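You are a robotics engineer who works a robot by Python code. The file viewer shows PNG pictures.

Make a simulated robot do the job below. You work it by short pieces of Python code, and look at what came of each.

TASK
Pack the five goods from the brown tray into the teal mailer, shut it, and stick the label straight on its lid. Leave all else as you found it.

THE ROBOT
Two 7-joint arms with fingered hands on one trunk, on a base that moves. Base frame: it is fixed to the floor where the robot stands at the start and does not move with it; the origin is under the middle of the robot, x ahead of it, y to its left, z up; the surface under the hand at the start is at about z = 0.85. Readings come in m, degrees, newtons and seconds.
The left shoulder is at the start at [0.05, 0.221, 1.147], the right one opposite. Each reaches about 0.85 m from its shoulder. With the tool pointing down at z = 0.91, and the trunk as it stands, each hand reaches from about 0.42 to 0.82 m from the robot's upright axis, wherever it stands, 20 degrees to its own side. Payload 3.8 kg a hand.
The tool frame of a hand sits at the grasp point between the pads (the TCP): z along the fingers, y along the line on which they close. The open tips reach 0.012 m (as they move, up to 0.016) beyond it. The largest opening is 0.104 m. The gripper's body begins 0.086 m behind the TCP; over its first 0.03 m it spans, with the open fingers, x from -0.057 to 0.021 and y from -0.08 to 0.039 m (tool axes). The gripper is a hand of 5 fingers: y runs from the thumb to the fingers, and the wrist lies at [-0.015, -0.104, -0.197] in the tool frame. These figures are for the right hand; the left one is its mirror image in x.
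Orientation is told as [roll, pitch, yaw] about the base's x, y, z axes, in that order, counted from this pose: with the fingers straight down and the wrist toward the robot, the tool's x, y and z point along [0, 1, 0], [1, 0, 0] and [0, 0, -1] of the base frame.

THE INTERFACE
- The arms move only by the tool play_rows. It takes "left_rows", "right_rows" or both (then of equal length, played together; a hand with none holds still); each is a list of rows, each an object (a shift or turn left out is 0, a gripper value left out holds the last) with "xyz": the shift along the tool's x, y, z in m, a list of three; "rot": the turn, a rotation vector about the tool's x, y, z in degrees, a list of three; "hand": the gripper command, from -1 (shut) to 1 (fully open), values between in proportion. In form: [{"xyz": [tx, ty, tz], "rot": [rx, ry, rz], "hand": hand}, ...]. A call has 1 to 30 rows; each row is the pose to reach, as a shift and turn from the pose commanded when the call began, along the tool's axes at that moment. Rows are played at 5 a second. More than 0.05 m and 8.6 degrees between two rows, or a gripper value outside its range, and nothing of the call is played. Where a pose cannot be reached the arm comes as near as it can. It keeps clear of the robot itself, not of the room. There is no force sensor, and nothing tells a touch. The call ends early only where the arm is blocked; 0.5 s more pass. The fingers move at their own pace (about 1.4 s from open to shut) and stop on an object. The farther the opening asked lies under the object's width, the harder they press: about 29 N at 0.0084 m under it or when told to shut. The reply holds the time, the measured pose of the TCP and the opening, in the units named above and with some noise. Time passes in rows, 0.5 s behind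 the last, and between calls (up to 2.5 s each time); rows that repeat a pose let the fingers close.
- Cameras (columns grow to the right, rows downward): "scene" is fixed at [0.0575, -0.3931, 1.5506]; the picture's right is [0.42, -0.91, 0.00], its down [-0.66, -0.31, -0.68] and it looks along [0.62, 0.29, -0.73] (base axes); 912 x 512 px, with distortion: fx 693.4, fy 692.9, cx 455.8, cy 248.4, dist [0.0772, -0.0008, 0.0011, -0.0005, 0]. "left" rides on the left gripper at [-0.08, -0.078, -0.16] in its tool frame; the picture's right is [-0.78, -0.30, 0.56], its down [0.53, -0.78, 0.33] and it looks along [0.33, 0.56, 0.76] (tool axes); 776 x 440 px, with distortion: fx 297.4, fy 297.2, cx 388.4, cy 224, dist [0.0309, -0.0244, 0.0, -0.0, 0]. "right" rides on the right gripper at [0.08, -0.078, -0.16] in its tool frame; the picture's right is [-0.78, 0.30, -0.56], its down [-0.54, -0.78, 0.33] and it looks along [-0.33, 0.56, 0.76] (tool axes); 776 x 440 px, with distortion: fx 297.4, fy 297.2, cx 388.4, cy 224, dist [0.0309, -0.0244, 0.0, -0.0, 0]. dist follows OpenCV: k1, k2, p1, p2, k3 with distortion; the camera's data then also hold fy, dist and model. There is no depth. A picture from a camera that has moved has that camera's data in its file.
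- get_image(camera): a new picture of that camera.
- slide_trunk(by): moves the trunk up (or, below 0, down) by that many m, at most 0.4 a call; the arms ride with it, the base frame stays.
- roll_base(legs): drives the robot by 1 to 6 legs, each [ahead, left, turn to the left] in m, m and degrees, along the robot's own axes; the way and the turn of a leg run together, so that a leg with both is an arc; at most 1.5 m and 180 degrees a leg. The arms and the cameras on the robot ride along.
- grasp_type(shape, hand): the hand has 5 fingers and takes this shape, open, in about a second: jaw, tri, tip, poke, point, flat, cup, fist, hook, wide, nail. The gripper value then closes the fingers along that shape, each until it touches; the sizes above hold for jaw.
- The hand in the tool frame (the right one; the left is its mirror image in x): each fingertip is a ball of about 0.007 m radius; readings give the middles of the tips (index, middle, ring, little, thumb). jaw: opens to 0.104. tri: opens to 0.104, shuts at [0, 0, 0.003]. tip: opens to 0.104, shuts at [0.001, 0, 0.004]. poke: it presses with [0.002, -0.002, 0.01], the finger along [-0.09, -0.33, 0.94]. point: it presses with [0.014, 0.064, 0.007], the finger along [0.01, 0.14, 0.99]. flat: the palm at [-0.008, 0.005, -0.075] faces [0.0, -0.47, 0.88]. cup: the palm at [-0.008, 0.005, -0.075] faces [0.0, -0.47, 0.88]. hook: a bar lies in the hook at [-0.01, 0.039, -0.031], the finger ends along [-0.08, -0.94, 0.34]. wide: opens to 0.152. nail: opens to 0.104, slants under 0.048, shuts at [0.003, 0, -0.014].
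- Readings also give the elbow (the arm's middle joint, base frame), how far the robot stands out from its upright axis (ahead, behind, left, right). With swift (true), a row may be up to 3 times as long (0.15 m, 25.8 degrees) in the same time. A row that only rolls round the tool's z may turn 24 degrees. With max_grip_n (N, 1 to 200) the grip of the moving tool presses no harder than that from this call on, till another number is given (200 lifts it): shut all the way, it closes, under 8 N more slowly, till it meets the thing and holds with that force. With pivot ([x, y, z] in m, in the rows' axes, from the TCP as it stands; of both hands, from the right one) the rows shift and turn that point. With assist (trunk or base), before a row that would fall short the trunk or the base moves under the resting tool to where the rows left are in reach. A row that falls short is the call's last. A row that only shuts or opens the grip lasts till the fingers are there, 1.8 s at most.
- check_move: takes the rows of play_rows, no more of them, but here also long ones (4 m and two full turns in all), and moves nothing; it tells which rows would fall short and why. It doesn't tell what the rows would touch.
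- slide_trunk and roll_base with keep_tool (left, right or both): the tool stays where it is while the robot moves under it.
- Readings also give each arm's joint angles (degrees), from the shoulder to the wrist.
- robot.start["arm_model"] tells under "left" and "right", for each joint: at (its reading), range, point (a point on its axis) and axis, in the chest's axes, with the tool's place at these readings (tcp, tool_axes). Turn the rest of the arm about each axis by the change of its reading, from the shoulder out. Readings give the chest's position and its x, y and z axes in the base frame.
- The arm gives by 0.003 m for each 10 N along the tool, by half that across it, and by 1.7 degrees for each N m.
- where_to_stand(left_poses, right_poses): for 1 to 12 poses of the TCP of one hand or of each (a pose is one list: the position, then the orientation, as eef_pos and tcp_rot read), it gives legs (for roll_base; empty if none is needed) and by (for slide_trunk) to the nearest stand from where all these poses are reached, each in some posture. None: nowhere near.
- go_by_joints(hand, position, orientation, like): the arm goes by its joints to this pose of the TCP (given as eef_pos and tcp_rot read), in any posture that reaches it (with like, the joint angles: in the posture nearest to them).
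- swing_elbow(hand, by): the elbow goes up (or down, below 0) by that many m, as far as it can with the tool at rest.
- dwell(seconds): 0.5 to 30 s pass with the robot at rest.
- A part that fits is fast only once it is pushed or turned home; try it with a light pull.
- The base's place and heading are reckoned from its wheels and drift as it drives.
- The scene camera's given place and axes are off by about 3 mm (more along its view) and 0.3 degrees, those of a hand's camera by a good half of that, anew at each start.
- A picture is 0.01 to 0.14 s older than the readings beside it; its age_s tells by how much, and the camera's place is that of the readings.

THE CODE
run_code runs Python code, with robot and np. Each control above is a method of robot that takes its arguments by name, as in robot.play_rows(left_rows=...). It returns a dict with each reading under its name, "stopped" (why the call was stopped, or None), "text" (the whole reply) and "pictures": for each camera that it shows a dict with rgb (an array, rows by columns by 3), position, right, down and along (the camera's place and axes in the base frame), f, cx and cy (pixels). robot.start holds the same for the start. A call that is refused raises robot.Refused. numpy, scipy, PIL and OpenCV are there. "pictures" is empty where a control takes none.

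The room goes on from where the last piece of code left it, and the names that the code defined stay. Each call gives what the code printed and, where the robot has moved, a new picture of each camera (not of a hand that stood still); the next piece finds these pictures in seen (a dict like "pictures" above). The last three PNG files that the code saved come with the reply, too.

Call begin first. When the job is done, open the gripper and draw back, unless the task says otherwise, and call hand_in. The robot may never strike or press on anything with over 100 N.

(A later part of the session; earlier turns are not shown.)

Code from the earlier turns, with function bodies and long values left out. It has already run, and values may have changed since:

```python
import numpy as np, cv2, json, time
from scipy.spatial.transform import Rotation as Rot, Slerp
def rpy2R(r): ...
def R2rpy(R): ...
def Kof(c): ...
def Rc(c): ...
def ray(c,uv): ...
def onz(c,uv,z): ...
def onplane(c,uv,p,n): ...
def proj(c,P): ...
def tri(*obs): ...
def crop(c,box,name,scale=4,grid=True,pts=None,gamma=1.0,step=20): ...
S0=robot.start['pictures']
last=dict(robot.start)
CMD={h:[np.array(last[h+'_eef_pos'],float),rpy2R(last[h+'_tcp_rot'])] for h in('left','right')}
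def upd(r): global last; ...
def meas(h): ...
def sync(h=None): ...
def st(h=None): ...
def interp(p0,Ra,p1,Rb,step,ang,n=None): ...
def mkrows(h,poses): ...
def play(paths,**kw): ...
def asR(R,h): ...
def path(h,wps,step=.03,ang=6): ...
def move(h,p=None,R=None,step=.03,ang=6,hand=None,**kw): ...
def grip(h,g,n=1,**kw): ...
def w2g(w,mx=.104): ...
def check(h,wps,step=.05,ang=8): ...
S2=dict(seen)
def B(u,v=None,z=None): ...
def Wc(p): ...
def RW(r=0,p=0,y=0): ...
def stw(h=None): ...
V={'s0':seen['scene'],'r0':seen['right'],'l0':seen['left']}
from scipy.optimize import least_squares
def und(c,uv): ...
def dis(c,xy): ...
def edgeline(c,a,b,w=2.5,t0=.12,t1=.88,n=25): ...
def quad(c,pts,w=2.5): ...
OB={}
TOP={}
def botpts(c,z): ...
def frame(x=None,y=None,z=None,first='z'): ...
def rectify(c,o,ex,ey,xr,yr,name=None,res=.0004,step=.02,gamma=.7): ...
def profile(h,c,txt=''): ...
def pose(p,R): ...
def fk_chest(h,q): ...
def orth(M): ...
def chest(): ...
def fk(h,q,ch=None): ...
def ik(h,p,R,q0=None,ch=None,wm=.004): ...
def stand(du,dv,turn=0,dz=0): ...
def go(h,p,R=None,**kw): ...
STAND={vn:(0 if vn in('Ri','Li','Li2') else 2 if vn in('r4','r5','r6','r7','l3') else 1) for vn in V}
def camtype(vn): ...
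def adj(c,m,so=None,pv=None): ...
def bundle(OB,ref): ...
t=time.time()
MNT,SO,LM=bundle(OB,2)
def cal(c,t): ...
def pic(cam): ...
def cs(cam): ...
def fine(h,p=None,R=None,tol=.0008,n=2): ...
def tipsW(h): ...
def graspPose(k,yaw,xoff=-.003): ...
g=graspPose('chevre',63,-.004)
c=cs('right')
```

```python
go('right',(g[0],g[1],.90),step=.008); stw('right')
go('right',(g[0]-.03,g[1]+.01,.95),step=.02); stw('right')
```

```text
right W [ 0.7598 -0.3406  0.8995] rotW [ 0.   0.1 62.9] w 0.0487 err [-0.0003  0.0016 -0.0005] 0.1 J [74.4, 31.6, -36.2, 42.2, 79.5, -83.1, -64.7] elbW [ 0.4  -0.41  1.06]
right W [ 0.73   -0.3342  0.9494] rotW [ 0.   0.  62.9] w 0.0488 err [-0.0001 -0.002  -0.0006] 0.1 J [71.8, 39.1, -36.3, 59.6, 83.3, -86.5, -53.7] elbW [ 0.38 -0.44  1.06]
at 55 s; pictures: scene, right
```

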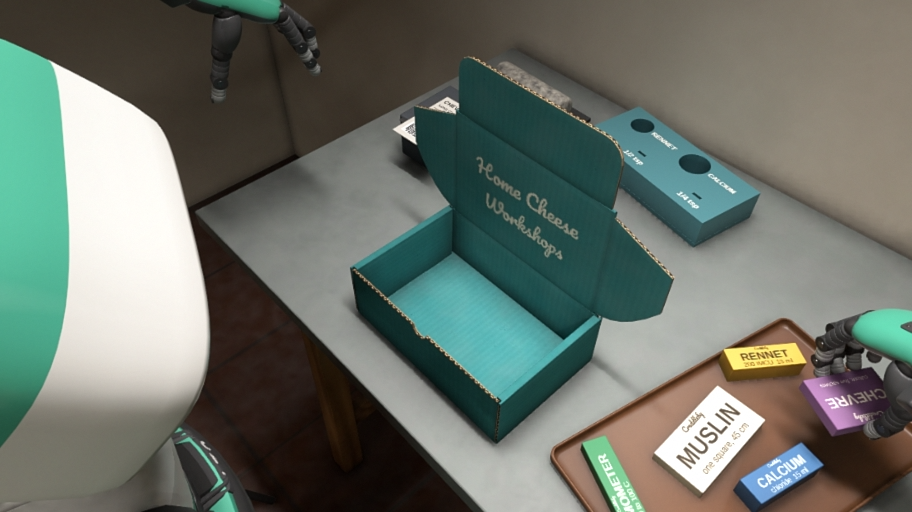

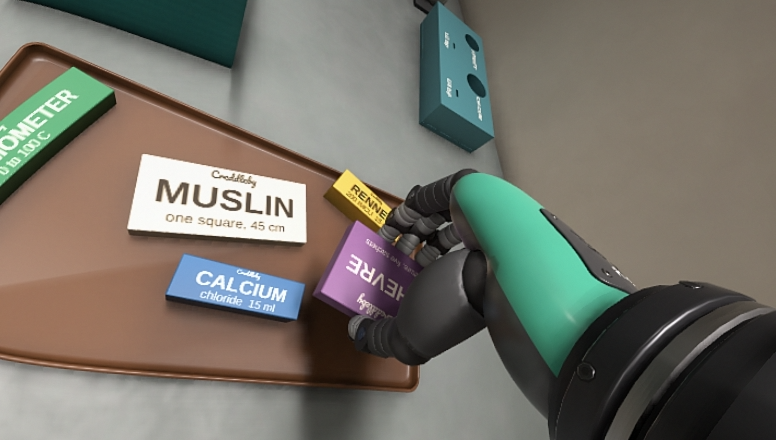

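```python
P=path('right',[(B(.62,-.31,.985),RW(0,0,72)),(B(.545,-.24,.985),RW(0,0,80)),(B(.545,-.036,.985),RW(0,0,88))],step=.022,ang=4)
play({'right':P}); fine('right'); stw('right')
go('right',(.553,-.036,.90),(0,0,88),step=.015); stw('right')
```

```text
right W [ 0.5447 -0.0358  0.9834] rotW [-0.2  0.3 88.1] w 0.0488 err [-0.0003  0.0002 -0.0016] 0.4 J [67.0, 26.5, -47.2, 105.0, 81.8, -87.5, -22.5] elbW [ 0.4  -0.38  1.03]
right W [ 0.5542 -0.0364  0.8981] rotW [-0.2  0.3 88.1] w 0.0488 err [ 0.0012 -0.0004 -0.0019] 0.4 J [59.2, 28.5, -51.9, 102.6, 76.9, -79.0, -29.5] elbW [ 0.37 -0.39  0.99]
at 64 s; pictures: scene, right
```

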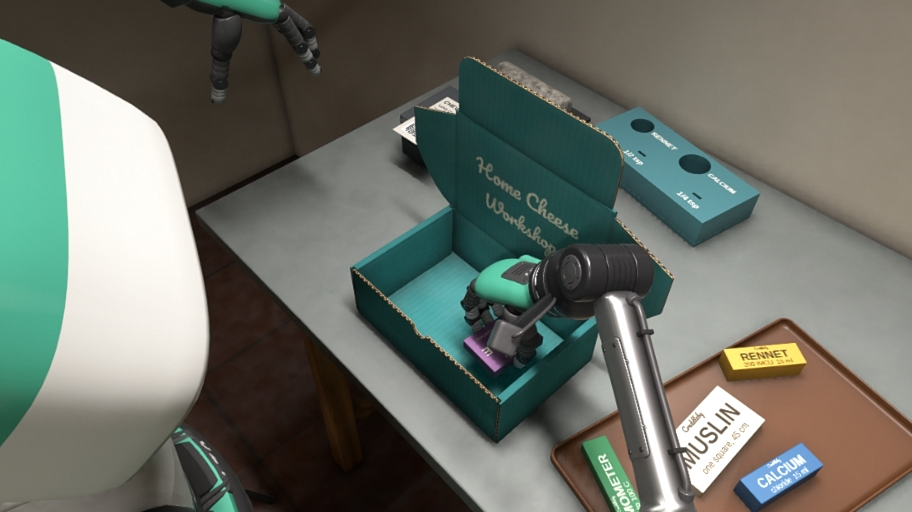

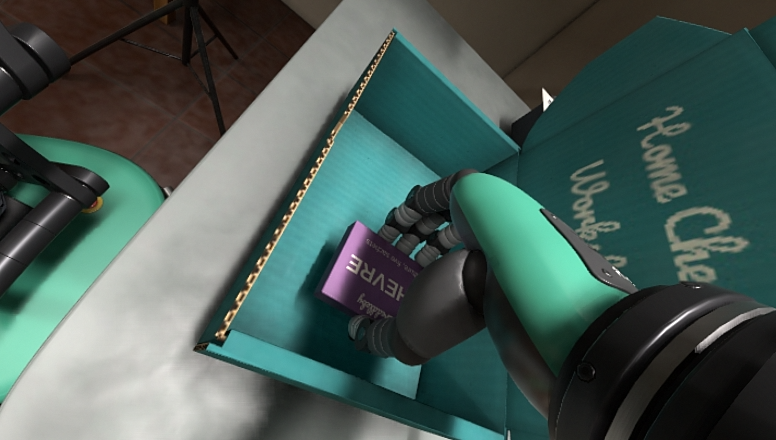

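```python
go('right',(.554,-.038,.8695),(0,0,89),step=.007); stw('right')
grip('right',w2g(.066),n=2); stw('right')
go('right',(.552,-.036,.90),step=.008); go('right',(.545,-.036,.99),step=.025); stw('right')
```

```text
right W [ 0.5554 -0.0388  0.8706] rotW [-0.2  0.3 89.2] w 0.0488 err [ 0.0014 -0.0008  0.0011] 0.4 J [56.8, 28.7, -52.9, 100.5, 76.1, -76.7, -33.4] elbW [ 0.37 -0.39  0.98]
right W [ 0.5555 -0.0391  0.8707] rotW [-0.2  0.3 89.2] w 0.0644 err [ 0.0015 -0.0011  0.0012] 0.4 J [56.8, 28.7, -52.9, 100.5, 76.1, -76.7, -33.4] elbW [ 0.37 -0.39  0.98]
right W [ 0.5459 -0.0339  0.9886] rotW [-0.2  0.3 89.2] w 0.0645 err [ 0.0009  0.0021 -0.0014] 0.4 J [67.7, 26.0, -47.4, 104.0, 82.6, -87.8, -23.4] elbW [ 0.4  -0.37  1.03]
at 69 s; pictures: scene, right
```

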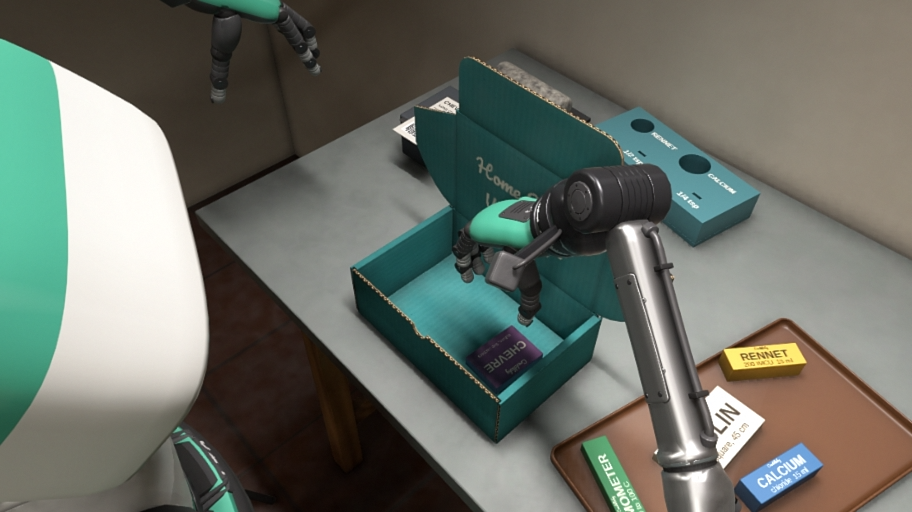

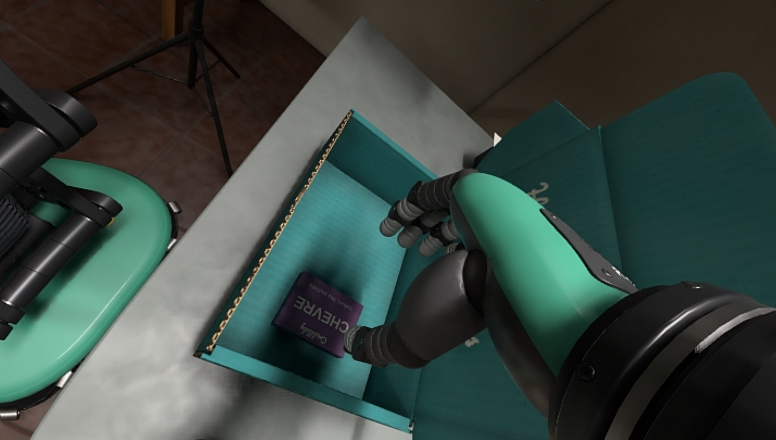

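```python
c=cs('right'); print([Wc(onz(c,uv,.8677)) for uv in [(302,271),(363,307),(277,320)]])
g=np.array([.6475,-.2565,0])
P=path('right',[(B(.545,-.26,.99),RW(0,0,90.4)),(B(g[0],g[1]-.01,.96),RW(0,0,90.4)),(B(g[0],g[1],.92),RW(0,0,90.4))],step=.03)
play({'right':[(a,b,w2g(.072)) for a,b in P]}); fine('right'); stw('right')
go('right',(g[0],g[1],.888),step=.012); stw('right'); print(tipsW('right'))
```

```text
[array([ 0.5234, -0.0119,  0.8677]), array([ 0.5983, -0.0156,  0.8677]), array([ 0.5233, -0.0612,  0.8677])]
right W [ 0.6464 -0.2571  0.9203] rotW [ 0.1 -0.1 90. ] w 0.0715 err [-0.0011 -0.0006  0.0003] 0.4 J [62.2, 40.8, -36.8, 78.4, 91.4, -93.6, -63.2] elbW [ 0.35 -0.45  1.03]
right W [ 0.6457 -0.2571  0.8875] rotW [ 0.1 -0.1 90.1] w 0.0715 err [-0.0018 -0.0006 -0.0005] 0.3 J [59.2, 40.3, -37.4, 77.5, 90.2, -91.0, -65.7] elbW [ 0.35 -0.44  1.02]
[[ 0.6397 -0.2143  0.8837]
 [ 0.6562 -0.214   0.8838]
 [ 0.6736 -0.2147  0.8881]
 [ 0.6875 -0.2122  0.9009]
 [ 0.6459 -0.3001  0.8844]]
at 76 s; pictures: scene, right
```

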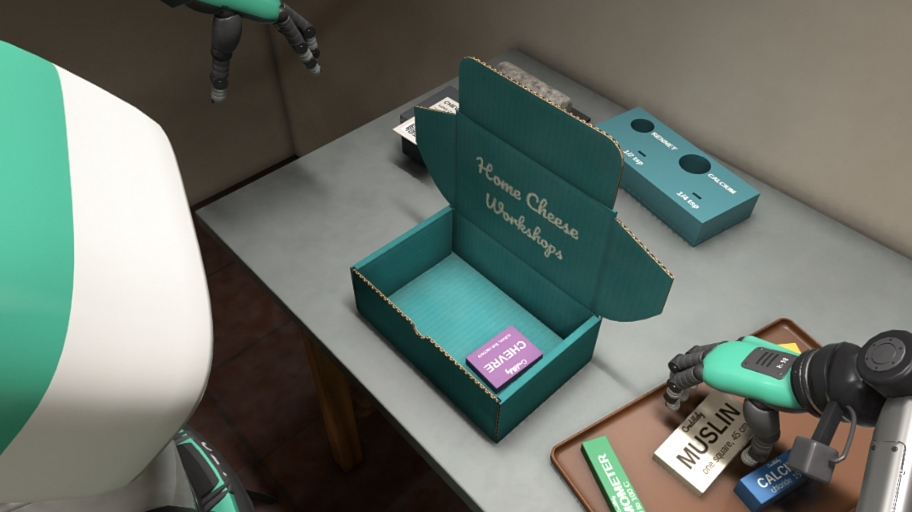

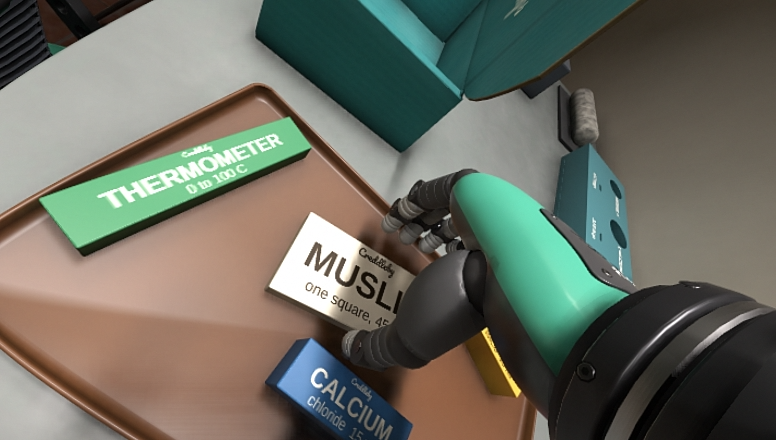

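```python
go('right',(g[0],g[1]-.0005,.8675),step=.007); stw('right')
grip('right',-1,max_grip_n=8); stw('right'); print(tipsW('right'))
go('right',(g[0],g[1],.91),step=.008); stw('right')
```

```text
right W [ 0.6466 -0.2561  0.8672] rotW [ 0.1 -0.1 90.1] w 0.0715 err [-0.0009  0.0009 -0.0003] 0.3 J [58.1, 40.6, -39.2, 76.4, 90.5, -88.4, -67.6] elbW [ 0.35 -0.45  1.01]
right W [ 0.6465 -0.2561  0.8672] rotW [ 0.1 -0.1 90.1] w 0.0517 err [-0.001   0.0009 -0.0003] 0.3 J [58.1, 40.7, -39.2, 76.5, 90.5, -88.4, -67.6] elbW [ 0.35 -0.45  1.01]
[[ 0.6405 -0.2238  0.8633]
 [ 0.6572 -0.2237  0.8632]
 [ 0.675  -0.2237  0.8663]
 [ 0.6888 -0.2256  0.8791]
 [ 0.647  -0.2916  0.8646]]
right W [ 0.6457 -0.2552  0.9085] rotW [ 0.   0.  90.1] w 0.0514 err [-0.0018  0.0013 -0.0015] 0.3 J [61.3, 41.2, -37.9, 78.5, 91.6, -92.1, -63.9] elbW [ 0.35 -0.45  1.02]
at 80 s; pictures: scene, right
```

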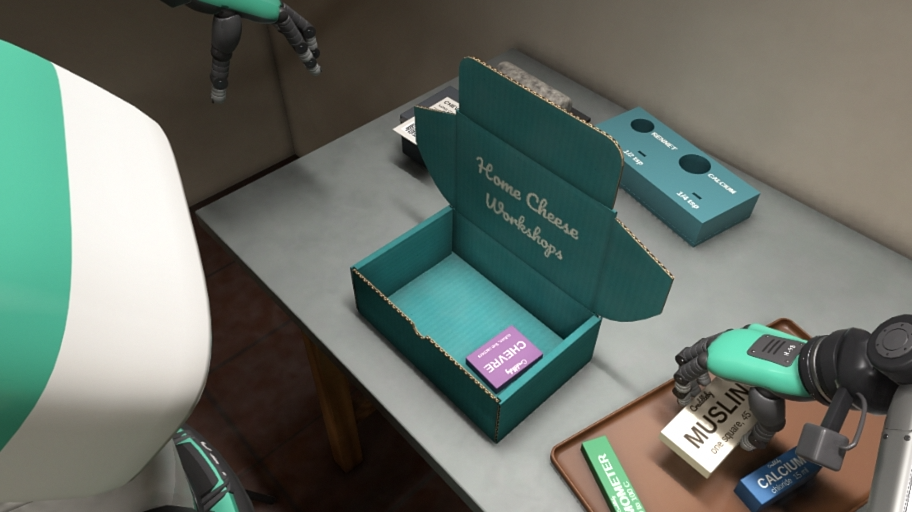

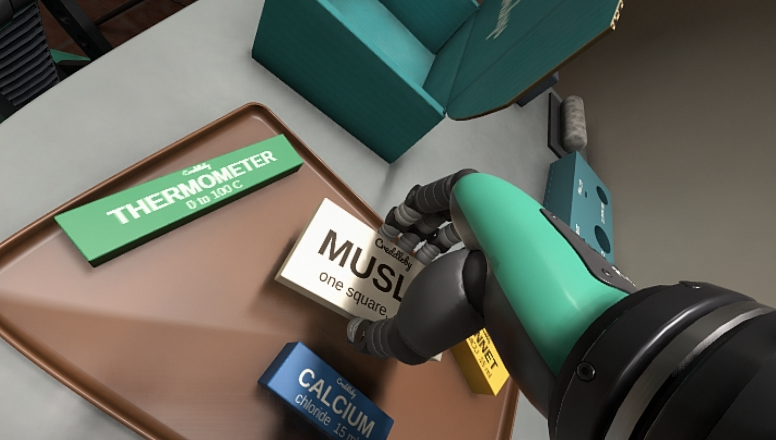

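```python
def chk(h,P):
    idx=np.unique(np.linspace(0,len(P)-1,min(30,len(P))).round().astype(int))
    t=robot.check_move(**{h+'_rows':mkrows(h,[P[i][:2] for i in idx])})['text'].split('\n')[0]
    if not t.startswith('every'): print('CHECK:',t)
    return t.startswith('every')
def run(h,wps,step=.022,ang=4,hand=None,force=False,**kw):
    P=path(h,[(B(p) if p is not None else None,RW(*R) if (R is not None and np.shape(R)==(3,)) else R) for p,R in wps],step,ang)
    if not chk(h,P) and not force: return False
    if hand is not None: P=[(a,b,hand) for a,b in P]
    return play({h:P},**kw)
ok=run('right',[((.62,-.275,.96),(0,0,85)),((.54,-.25,.99),(0,0,65)),((.54,-.06,.99),(0,0,25)),((.55,.056,.98),(0,0,0)),((.555,.056,.905),(0,0,0))])
stw('right')
```

```text
right W [0.5557 0.0558 0.9043] rotW [-0.1 -0.1 -0.2] w 0.0514 err [ 0.0007 -0.0002 -0.0007] 0.2 J [79.8, 8.9, -81.5, 102.8, 35.8, -98.4, 85.9] elbW [ 0.43 -0.28  1.06]
at 86 s; pictures: scene, right
```

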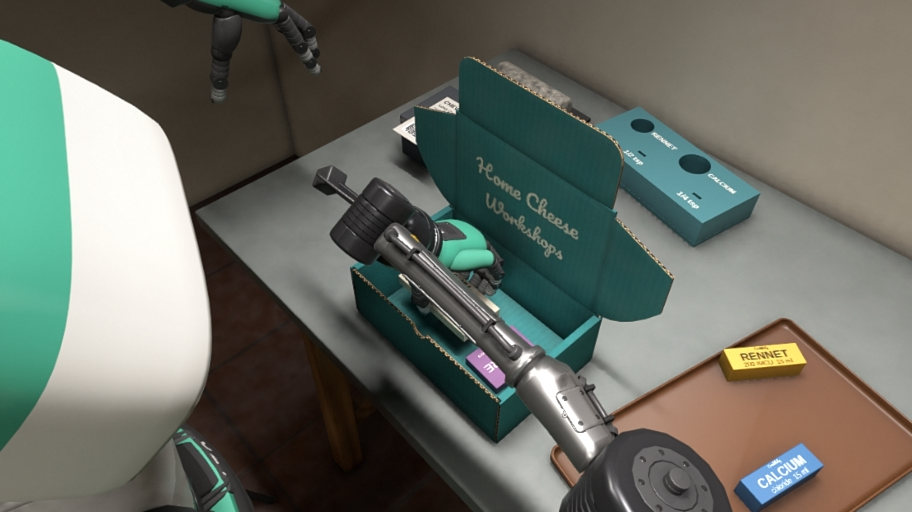

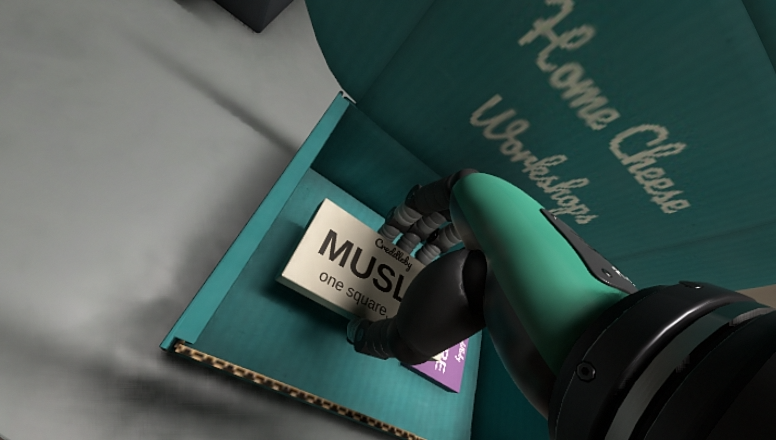

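```python
go('right',(.559,.056,.8715),step=.008); go('right',(.560,.045,.871),step=.004); go('right',(.560,.0455,.869),step=.003); stw('right')
grip('right',w2g(.068),n=2); stw('right')
go('right',(.559,.0455,.90),step=.008); go('right',(.55,.045,.985),step=.025)
run('right',[((.54,-.08,1.0),(0,0,30))],step=.03,ang=6); stw('right')
```

```text
right W [0.5611 0.0465 0.8689] rotW [-0.1 -0.1 -0.2] w 0.0513 err [ 0.0011  0.001  -0.0001] 0.2 J [76.5, 11.2, -83.9, 102.4, 32.4, -94.7, 86.1] elbW [ 0.43 -0.3   1.04]
right W [0.5611 0.0466 0.8691] rotW [-0.1 -0.1 -0.2] w 0.0696 err [0.0011 0.0011 0.0001] 0.2 J [76.5, 11.1, -83.9, 102.4, 32.4, -94.7, 86.1] elbW [ 0.43 -0.3   1.04]
right W [ 0.538  -0.0787  1.0001] rotW [-0.1 -0.2 29.8] w 0.0698 err [-0.002   0.0013  0.0001] 0.3 J [86.6, 44.3, -69.3, 127.0, 62.1, -81.3, 50.4] elbW [ 0.38 -0.45  1.11]
at 95 s; pictures: scene, right
```

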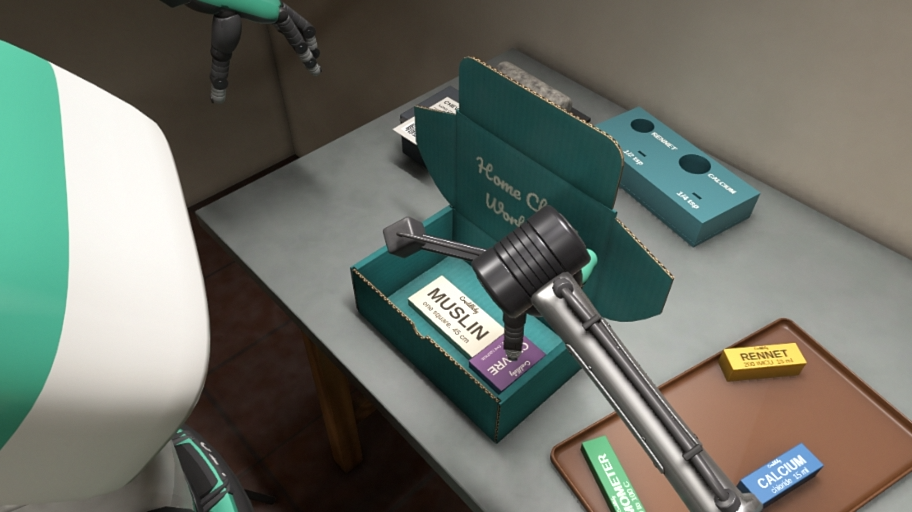

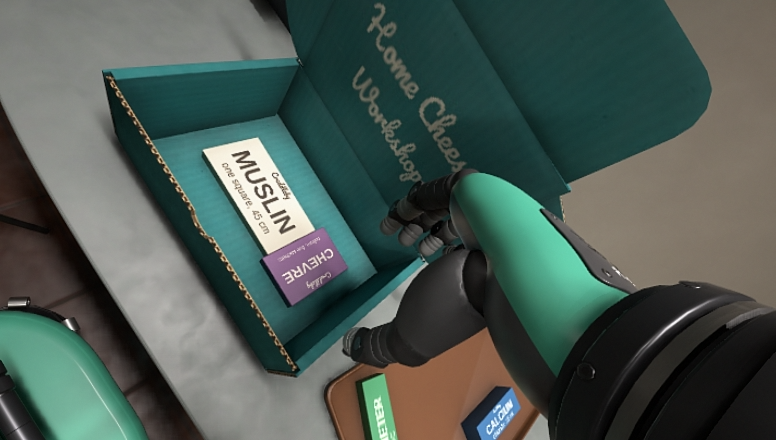

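```python
c=cs('right'); print([Wc(onz(c,uv,.8685)) for uv in [(203,150),(257,137),(262,257),(323,228),(348,266),(291,305)]])
g=graspPose('calcium',76.5,-.004); print(g)
run('right',[((.54,-.26,1.0),(0,0,60)),((g[0],g[1],.95),(0,0,76.5)),((g[0],g[1],.91),(0,0,76.5))],step=.03,ang=6,hand=w2g(.05)); fine('right'); stw('right')
go('right',(g[0],g[1],.871),step=.01); stw('right')
grip('right',-1,max_grip_n=8); stw('right'); print(tipsW('right'))
go('right',(g[0],g[1],.92),step=.01); stw('right')
```

```text
[array([0.5315, 0.1012, 0.8685]), array([0.5875, 0.1013, 0.8685]), array([ 0.5238, -0.0164,  0.8685]), array([ 0.5959, -0.0196,  0.8685]), array([ 0.5969, -0.0705,  0.8685]), array([ 0.5225, -0.0699,  0.8685])]
[ 0.6562 -0.327   0.8785]
right W [ 0.6565 -0.3274  0.9105] rotW [-0.1 -0.2 76.5] w 0.0502 err [ 0.0003 -0.0004  0.0005] 0.2 J [74.0, 56.9, -61.4, 76.9, 108.1, -76.4, -62.5] elbW [ 0.33 -0.5   1.09]
right W [ 0.6576 -0.3275  0.8708] rotW [ 0.  -0.2 76.5] w 0.0502 err [ 0.0014 -0.0005 -0.0002] 0.2 J [72.4, 56.5, -64.7, 75.3, 109.2, -72.3, -65.8] elbW [ 0.33 -0.5   1.08]
right W [ 0.6577 -0.3274  0.8709] rotW [ 0.  -0.2 76.5] w 0.0225 err [ 0.0015 -0.0004 -0.0001] 0.2 J [72.4, 56.5, -64.7, 75.4, 109.1, -72.3, -65.7] elbW [ 0.33 -0.5   1.08]
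[[ 0.6557 -0.3082  0.867 ]
 [ 0.6725 -0.312   0.8669]
 [ 0.6881 -0.3184  0.8696]
 [ 0.7031 -0.3241  0.8828]
 [ 0.6519 -0.3481  0.8674]]
right W [ 0.6583 -0.327   0.9199] rotW [-0.1 -0.1 76.4] w 0.022 err [ 0.0022  0.     -0.0001] 0.2 J [76.1, 57.2, -62.6, 77.0, 109.0, -76.9, -61.9] elbW [ 0.33 -0.5   1.09]
at 104 s; pictures: scene, right
```

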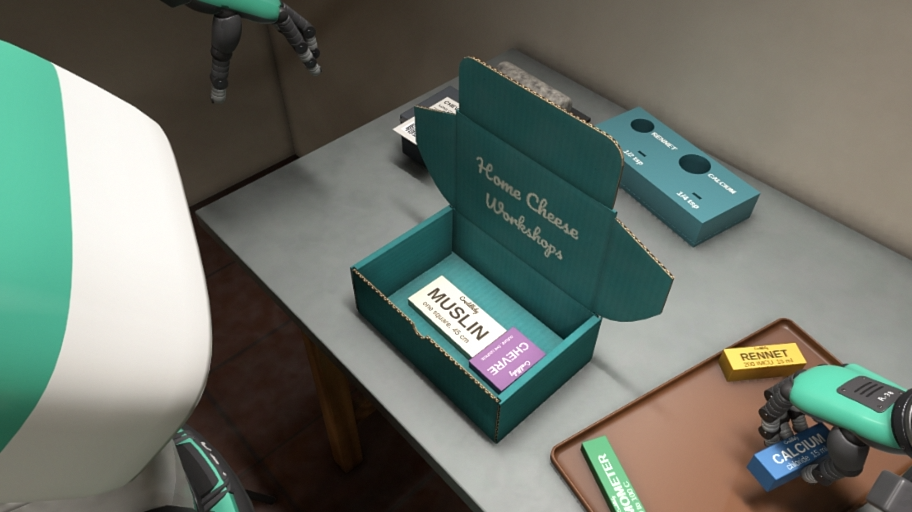

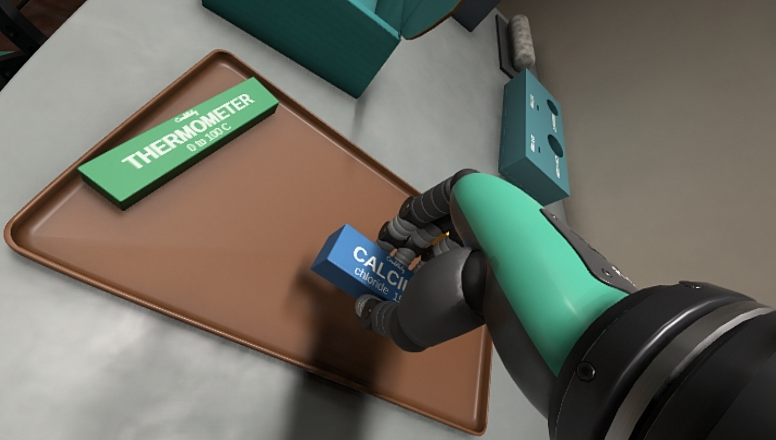

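```python
run('right',[((.61,-.30,.975),(0,0,78)),((.54,-.24,.99),(0,0,80)),((.545,.052,.99),(0,0,88)),((.557,.052,.91),(0,0,89))]); stw('right')
go('right',(.559,.052,.8845),step=.007); stw('right')
grip('right',w2g(.044),n=2); stw('right')
go('right',(.558,.052,.92),step=.009); go('right',(.545,.045,.99),step=.025); stw('right')
```

```text
right W [0.5581 0.0523 0.9091] rotW [-0.   0.2 88.9] w 0.0217 err [ 0.0011  0.0003 -0.0009] 0.2 J [81.6, 21.2, -76.8, 92.2, 88.1, -62.9, -22.6] elbW [ 0.43 -0.35  1.07]
right W [0.5594 0.0508 0.8836] rotW [ 0.   0.1 89.4] w 0.0224 err [ 0.0004 -0.0012 -0.0009] 0.4 J [79.2, 20.9, -77.7, 90.9, 86.9, -61.3, -24.8] elbW [ 0.42 -0.34  1.06]
right W [0.5582 0.0522 0.883 ] rotW [ 0.   0.2 89.4] w 0.0419 err [-0.0008  0.0002 -0.0015] 0.4 J [79.2, 20.9, -77.8, 90.8, 86.9, -61.2, -24.8] elbW [ 0.42 -0.34  1.06]
right W [0.5452 0.0464 0.9893] rotW [ 0.   0.2 89.4] w 0.0424 err [ 0.0002  0.0014 -0.0007] 0.4 J [87.8, 21.9, -71.6, 95.9, 92.8, -70.1, -18.1] elbW [ 0.43 -0.35  1.1 ]
at 115 s; pictures: scene, right
```

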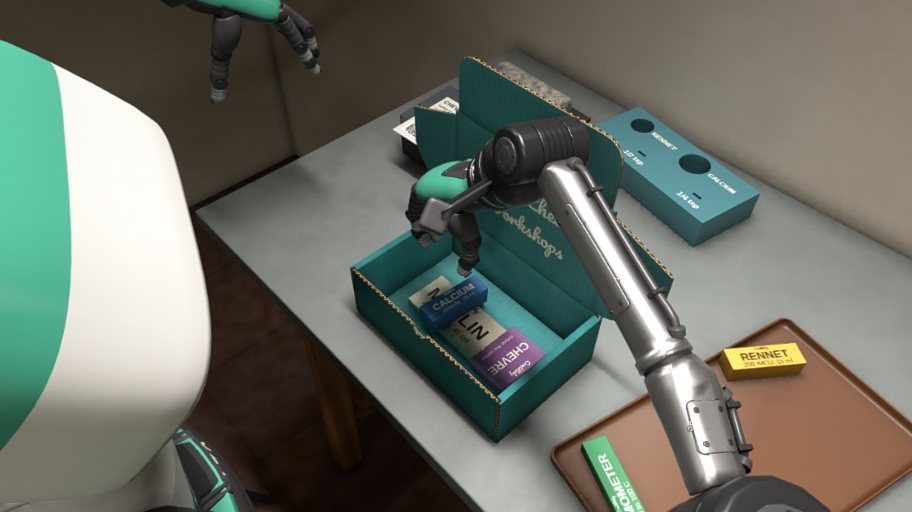

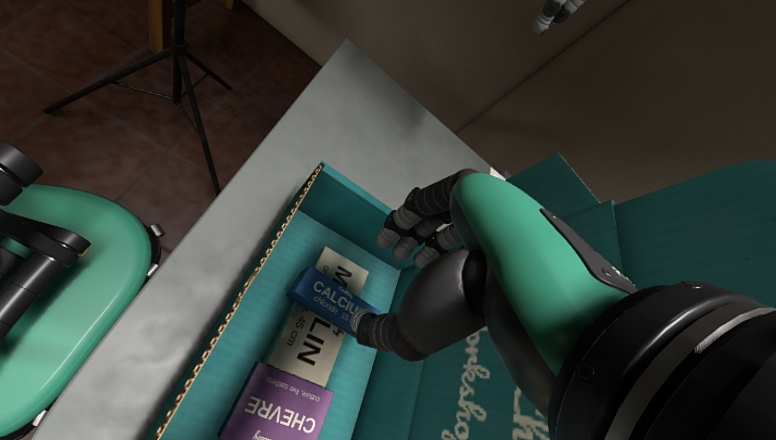

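```python
c=cal(V['r4'],'right')
im=rectify(c,B(0,0,.866),B(0,-1,0),B(-1,0,0),(.15,.42),(-.87,-.68),'a.png',res=.00025,step=.01)
run('right',[((.54,-.26,1.0),(0,0,70)),((.66,-.31,.98),(0,0,54))],step=.03,ang=6,hand=w2g(.044)); stw('right')
```

```text
right W [ 0.6641 -0.3097  0.9814] rotW [ 0.   0.3 54.5] w 0.0424 err [0.0041 0.0003 0.0014] 0.6 J [80.9, 61.6, -61.6, 89.5, 99.4, -70.6, -30.2] elbW [ 0.31 -0.51  1.11]
at 118 s; pictures: scene, right, a.png
```

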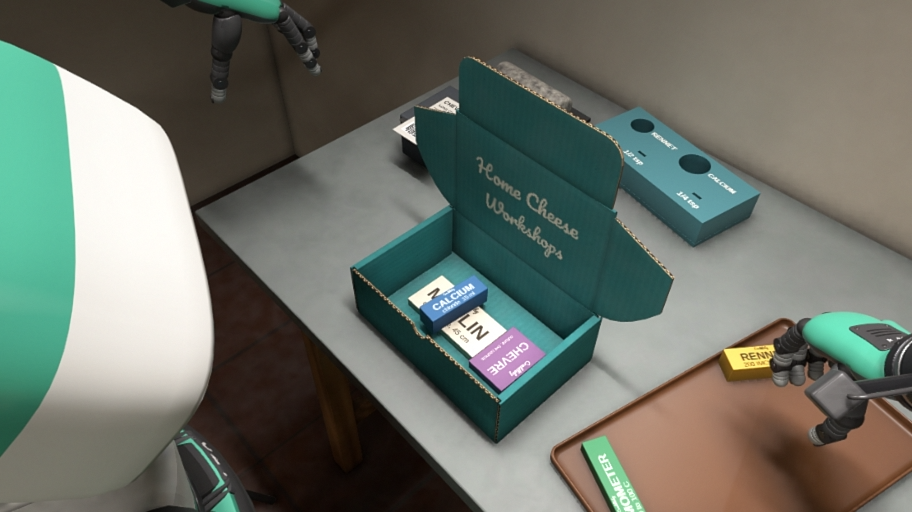

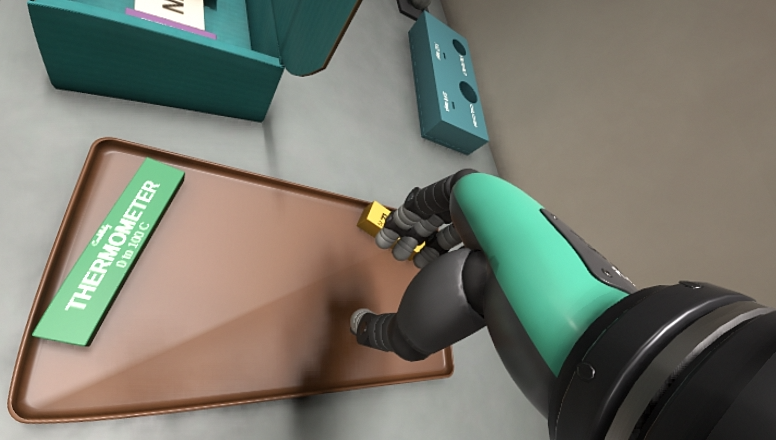

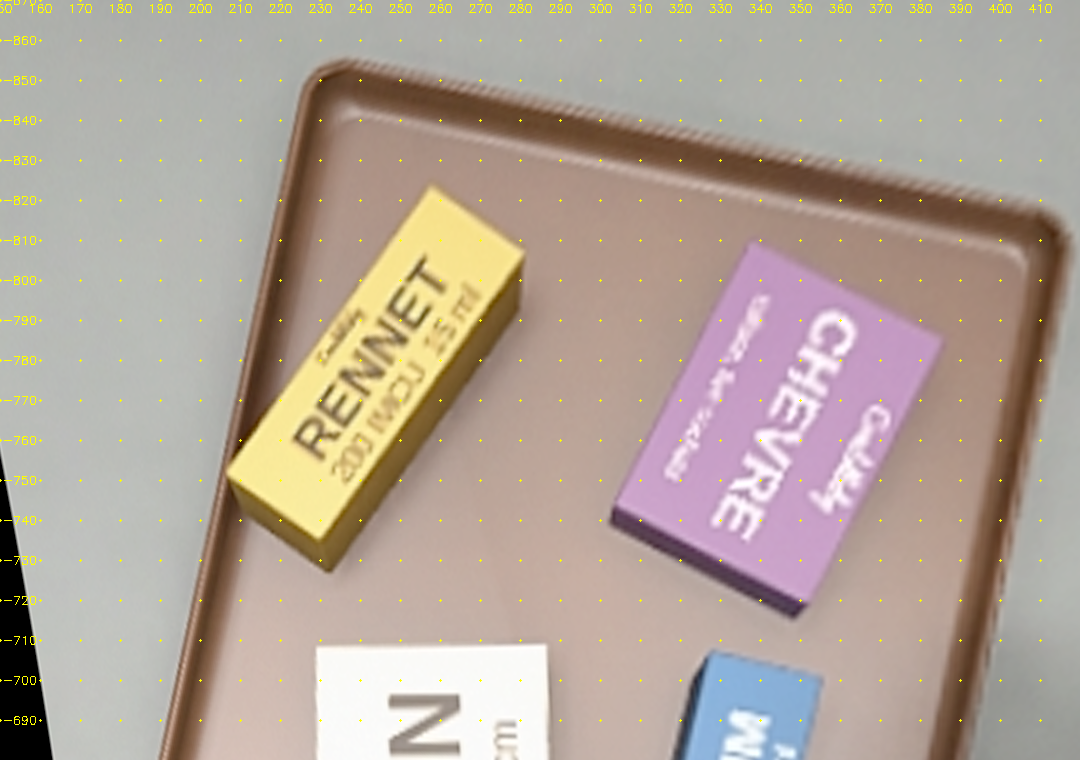

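```python
y=54.2; Rr=RW(0,0,y); g=graspPose('rennet',y,+.008)-.0025*Wc(Rr[:,1]); print(g)
run('right',[((g[0],g[1]-.005,.95),(0,0,y)),((g[0],g[1],.905),(0,0,y))],step=.025,hand=w2g(.042)); fine('right'); stw('right'); print(tipsW('right'))
go('right',(g[0],g[1],.8755),step=.006); stw('right'); print(tipsW('right'))
grip('right',-1,max_grip_n=8); stw('right')
go('right',(g[0],g[1],.92),step=.009); stw('right')
```

```text
[ 0.7775 -0.2511  0.8797]
right W [ 0.7787 -0.2509  0.9039] rotW [-0.1 -0.2 54.4] w 0.0418 err [ 0.0012  0.0002 -0.0011] 0.3 J [83.0, 34.1, -66.7, 52.8, 95.5, -65.1, -43.1] elbW [ 0.4  -0.41  1.09]
[[ 0.7908 -0.224   0.8999]
 [ 0.8037 -0.2342  0.8998]
 [ 0.8181 -0.2427  0.9036]
 [ 0.8317 -0.2505  0.9158]
 [ 0.7617 -0.274   0.9009]]
right W [ 0.7773 -0.251   0.8751] rotW [-0.2 -0.2 54.5] w 0.0418 err [-0.0001  0.0001 -0.0004] 0.4 J [80.2, 33.2, -66.3, 51.3, 95.2, -62.8, -45.2] elbW [ 0.4  -0.41  1.08]
[[ 0.7894 -0.2241  0.8711]
 [ 0.8024 -0.2343  0.871 ]
 [ 0.8167 -0.2427  0.8748]
 [ 0.8303 -0.2505  0.8871]
 [ 0.7603 -0.2741  0.8721]]
right W [ 0.7775 -0.251   0.8753] rotW [-0.2 -0.2 54.5] w 0.0222 err [-0.      0.     -0.0002] 0.4 J [80.3, 33.2, -66.2, 51.2, 95.2, -62.8, -45.3] elbW [ 0.4  -0.41  1.08]
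right W [ 0.7775 -0.2518  0.9205] rotW [-0.2 -0.2 54.5] w 0.0222 err [ 0.0001 -0.0007  0.0005] 0.4 J [83.8, 34.2, -65.0, 53.5, 94.3, -67.0, -42.1] elbW [ 0.4  -0.41  1.09]
at 127 s; pictures: scene, right
```

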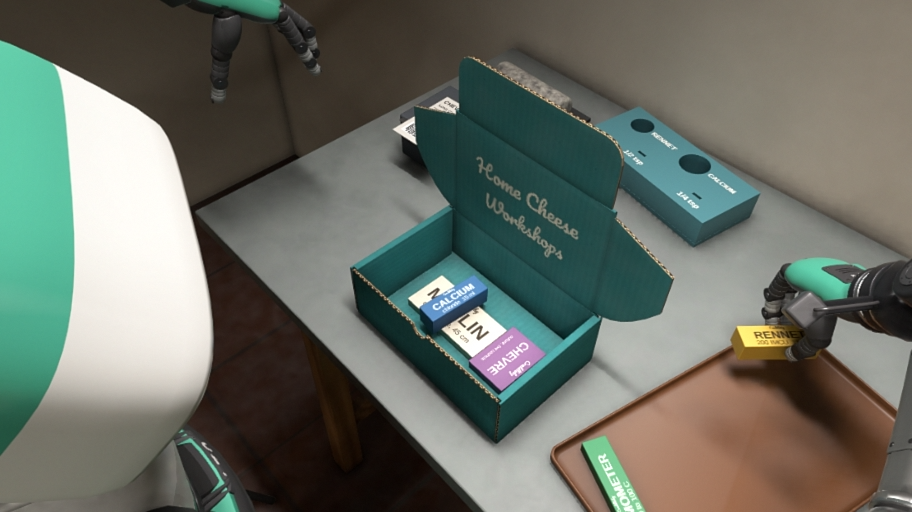

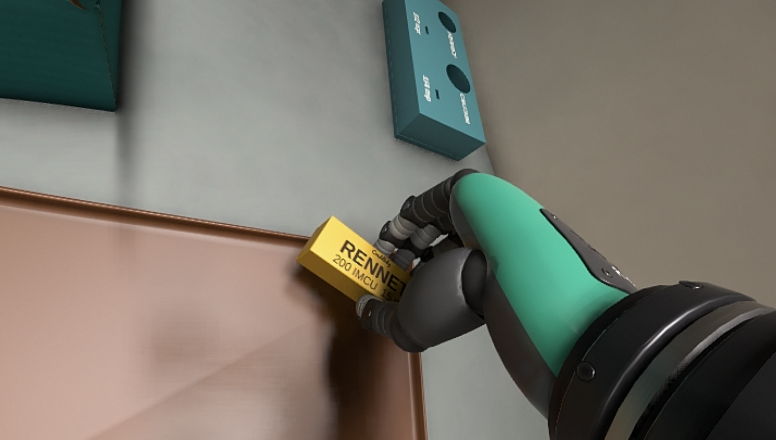

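```python
run('right',[((.74,-.29,.96),(0,0,58)),((.62,-.30,.985),(0,0,70)),((.54,-.24,.99),(0,0,78)),((.55,-.031,.99),(0,0,85)),((.565,-.031,.915),(0,0,85))]); stw('right')
go('right',(.567,-.031,.889),step=.007); stw('right')
grip('right',w2g(.044),n=2); stw('right')
go('right',(.566,-.031,.92),step=.009); go('right',(.545,-.035,.99),step=.025)
run('right',[((.54,-.10,1.0),(0,0,35))],step=.03,ang=6); stw('right')
```

```text
right W [ 0.5648 -0.0307  0.9129] rotW [-0.2 -0.2 85. ] w 0.0225 err [-0.0002  0.0003 -0.0021] 0.3 J [77.5, 35.0, -71.5, 101.1, 89.2, -65.0, -24.5] elbW [ 0.39 -0.41  1.07]
right W [ 0.5666 -0.0316  0.8892] rotW [-0.3 -0.2 85. ] w 0.0197 err [-0.0004 -0.0006  0.0002] 0.4 J [76.2, 35.3, -73.5, 100.4, 88.3, -62.3, -26.0] elbW [ 0.39 -0.42  1.06]
right W [ 0.5667 -0.0314  0.8889] rotW [-0.3 -0.2 85. ] w 0.0407 err [-0.0003 -0.0004 -0.0001] 0.4 J [76.2, 35.2, -73.6, 100.3, 88.3, -62.2, -26.0] elbW [ 0.4  -0.42  1.06]
right W [ 0.5392 -0.1004  0.9996] rotW [ 0.3 -0.2 34.8] w 0.0407 err [-0.0008 -0.0004 -0.0004] 0.4 J [87.6, 50.7, -69.6, 127.7, 67.8, -75.3, 42.0] elbW [ 0.36 -0.48  1.12]
at 141 s; pictures: scene, right
```

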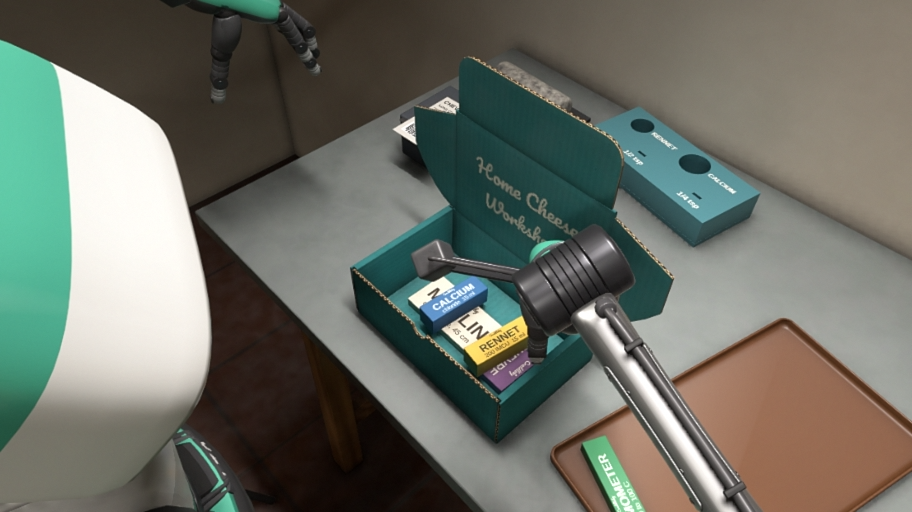

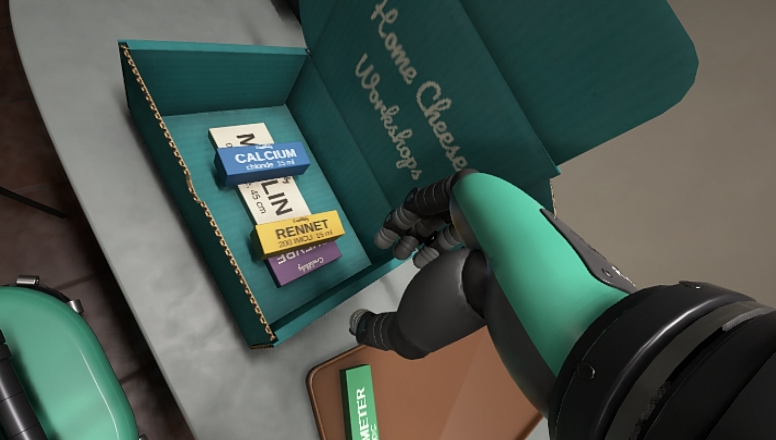

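```python
c=cs('right'); print('rennet',[Wc(onz(c,uv,.8925)) for uv in [(255,225),(336,210),(344,232),(263,253)]]); print('calc',[Wc(onz(c,uv,.8915)) for uv in [(218,148),(302,141),(310,163),(226,175)]])
y=-24.2; Rr=RW(0,0,y); g=graspPose('therm',y,-.003); print(g)
c=cal(V['r6'],'right')
im=rectify(c,B(0,0,.866),B(0,-1,0),B(-1,0,0),(.13,.33),(-.60,-.44),'a.png',res=.0002,step=.01)
print(check('right',[(B(.55,-.26,1.0),RW(0,0,0)),(B(g[0],g[1],.95),Rr),(B(g[0],g[1],.869),Rr)]))
```

```text
rennet [array([ 0.5201, -0.0136,  0.8925]), array([ 0.6031, -0.0271,  0.8925]), array([ 0.5989, -0.0524,  0.8925]), array([ 0.5151, -0.0398,  0.8925])]
calc [array([0.523 , 0.066 , 0.8915]), array([0.607 , 0.0586, 0.8915]), array([0.6027, 0.0319, 0.8915]), array([0.5182, 0.0389, 0.8915])]
[ 0.5256 -0.239   0.8705]
every row is in reach
right fingertips at the last pose, as now bent (base frame): [[0.421, -0.436, 0.865], [0.409, -0.448, 0.865], [0.398, -0.459, 0.869], [0.388, -0.472, 0.881], [0.377, -0.397, 0.866]]
at 141 s; pictures: scene, a.png
```

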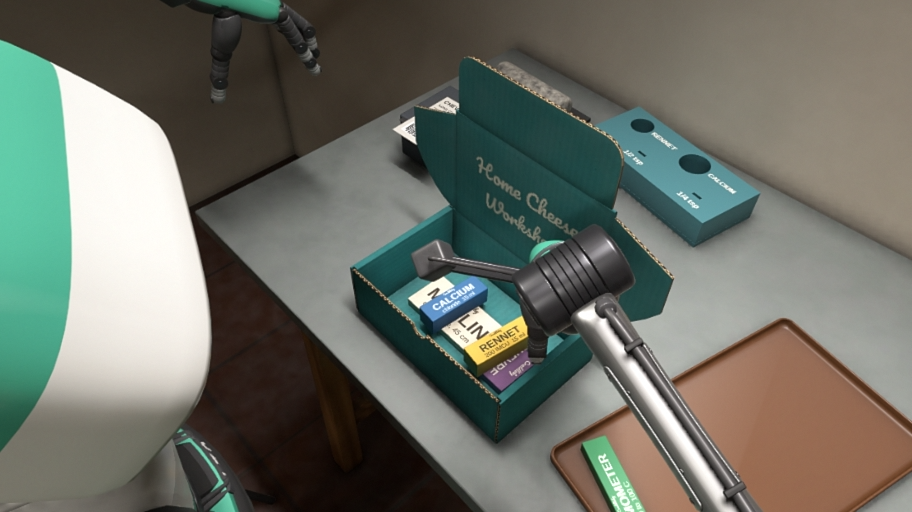

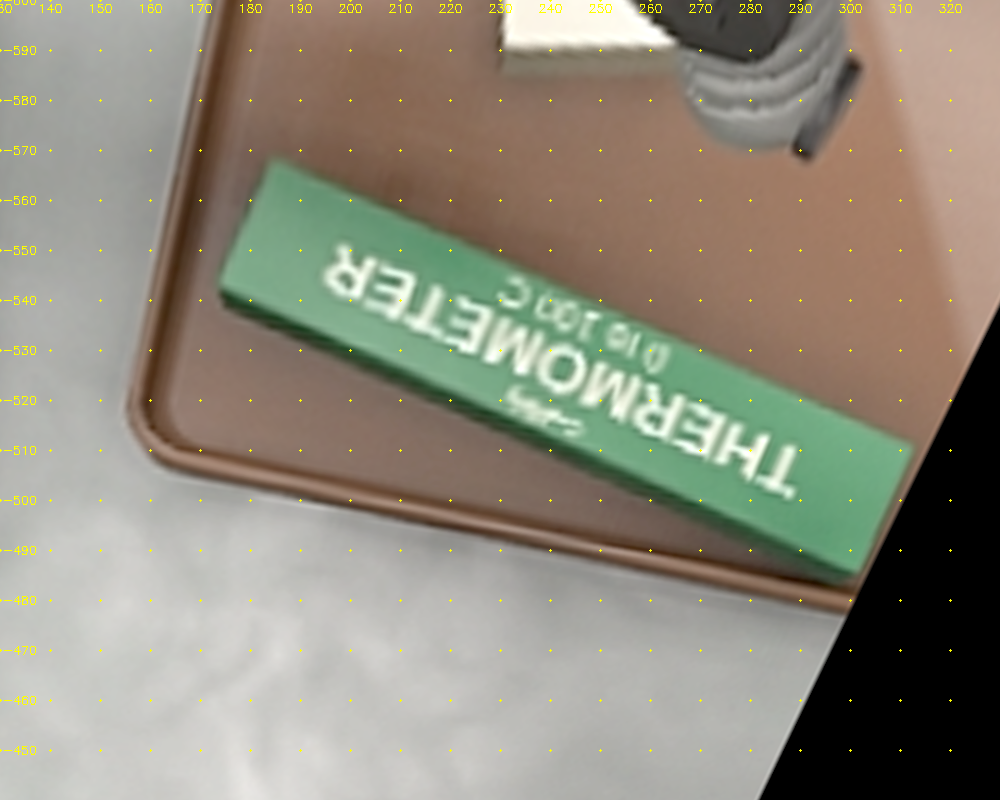

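```python
g=graspPose('therm',y,-.006); ey=Wc(Rr[:,1]); a=g+.005*ey; b=g+.013*ey
run('right',[((.55,-.26,1.0),(0,0,0)),((a[0],a[1],.95),(0,0,y)),((a[0],a[1],.905),(0,0,y))],step=.025,ang=5,hand=w2g(.046)); fine('right'); stw('right')
go('right',(a[0],a[1],.878),step=.007); print(tipsW('right'))
go('right',(b[0],b[1],.869),step=.003); stw('right')
grip('right',-1,max_grip_n=8); stw('right')
go('right',(b[0],b[1],.92),step=.009); stw('right')
```

```text
right W [ 0.5334 -0.2383  0.9066] rotW [ -0.5  -0.2 -24.1] w 0.0433 err [0.002  0.     0.0016] 0.5 J [76.9, 61.9, -77.9, 135.7, 41.3, -96.7, 94.1] elbW [ 0.31 -0.51  1.1 ]
[[ 0.5628 -0.2451  0.8752]
 [ 0.5556 -0.2604  0.8761]
 [ 0.5485 -0.2747  0.8791]
 [ 0.5439 -0.2897  0.8919]
 [ 0.5055 -0.2236  0.8754]]
right W [ 0.5397 -0.2418  0.8705] rotW [ -0.5  -0.2 -24.1] w 0.0433 err [ 0.001  -0.0002  0.0015] 0.5 J [75.1, 61.7, -82.2, 133.1, 36.6, -92.4, 95.2] elbW [ 0.31 -0.51  1.09]
right W [ 0.5398 -0.242   0.8704] rotW [ -0.5  -0.2 -24.2] w 0.0212 err [ 0.0011 -0.0004  0.0014] 0.5 J [75.1, 61.7, -82.2, 133.1, 36.6, -92.4, 95.2] elbW [ 0.31 -0.51  1.09]
right W [ 0.5402 -0.2433  0.9216] rotW [ -0.5  -0.2 -24.2] w 0.0204 err [ 0.0015 -0.0016  0.0016] 0.5 J [79.2, 62.2, -76.5, 135.0, 44.3, -97.2, 92.3] elbW [ 0.31 -0.51  1.1 ]
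at 151 s; pictures: scene, right
```

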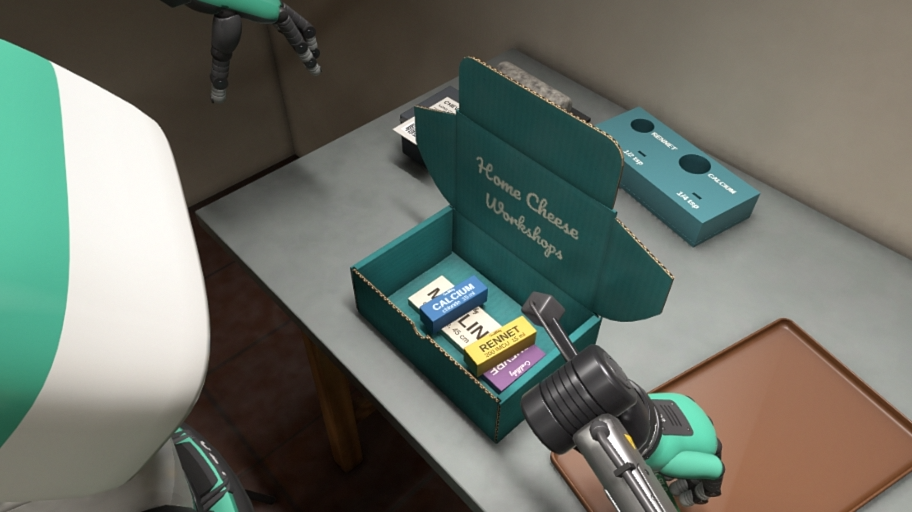

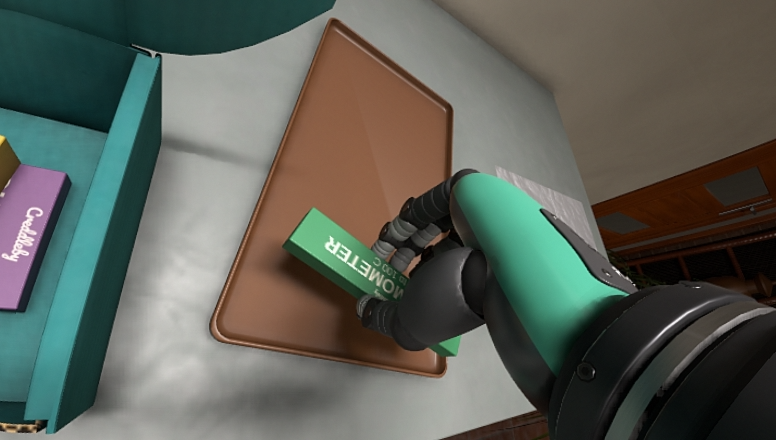

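```python
run('right',[((.545,-.243,.985),(0,0,-12)),((.545,-.12,.99),(0,0,0)),((.555,.02,.985),(0,0,0)),((.562,.02,.93),(0,0,0))]); stw('right')
go('right',(.562,.02,.907),step=.006); stw('right')
grip('right',w2g(.044),n=2); stw('right')
go('right',(.561,.02,.935),step=.009); go('right',(.55,.02,.995),step=.025)
run('right',[((.54,-.10,1.02),(0,0,35)),((.54,-.24,1.03),(0,0,50))],step=.03,ang=6); stw('right')
```

```text
right W [0.5649 0.0204 0.9297] rotW [-0.2 -0.1 -0.3] w 0.0203 err [ 0.0029  0.0004 -0.0003] 0.4 J [87.7, 16.2, -83.7, 107.9, 44.1, -95.9, 87.2] elbW [ 0.44 -0.32  1.1 ]
right W [0.5658 0.019  0.9093] rotW [-0.2 -0.2 -0.3] w 0.0204 err [ 0.0038 -0.001   0.0023] 0.4 J [86.6, 16.6, -86.2, 107.6, 42.3, -93.8, 88.5] elbW [ 0.44 -0.32  1.09]
right W [0.5647 0.0186 0.9078] rotW [-0.2 -0.1 -0.3] w 0.0446 err [ 0.0027 -0.0014  0.0008] 0.4 J [86.5, 16.6, -86.3, 107.6, 42.2, -93.7, 88.5] elbW [ 0.44 -0.32  1.09]
right W [ 0.54   -0.2417  1.032 ] rotW [ 0.1 -0.1 49.8] w 0.0446 err [-0.     -0.0017  0.002 ] 0.2 J [80.6, 75.0, -56.2, 123.2, 96.6, -69.5, -1.6] elbW [ 0.26 -0.54  1.13]
at 165 s; pictures: scene, right
```

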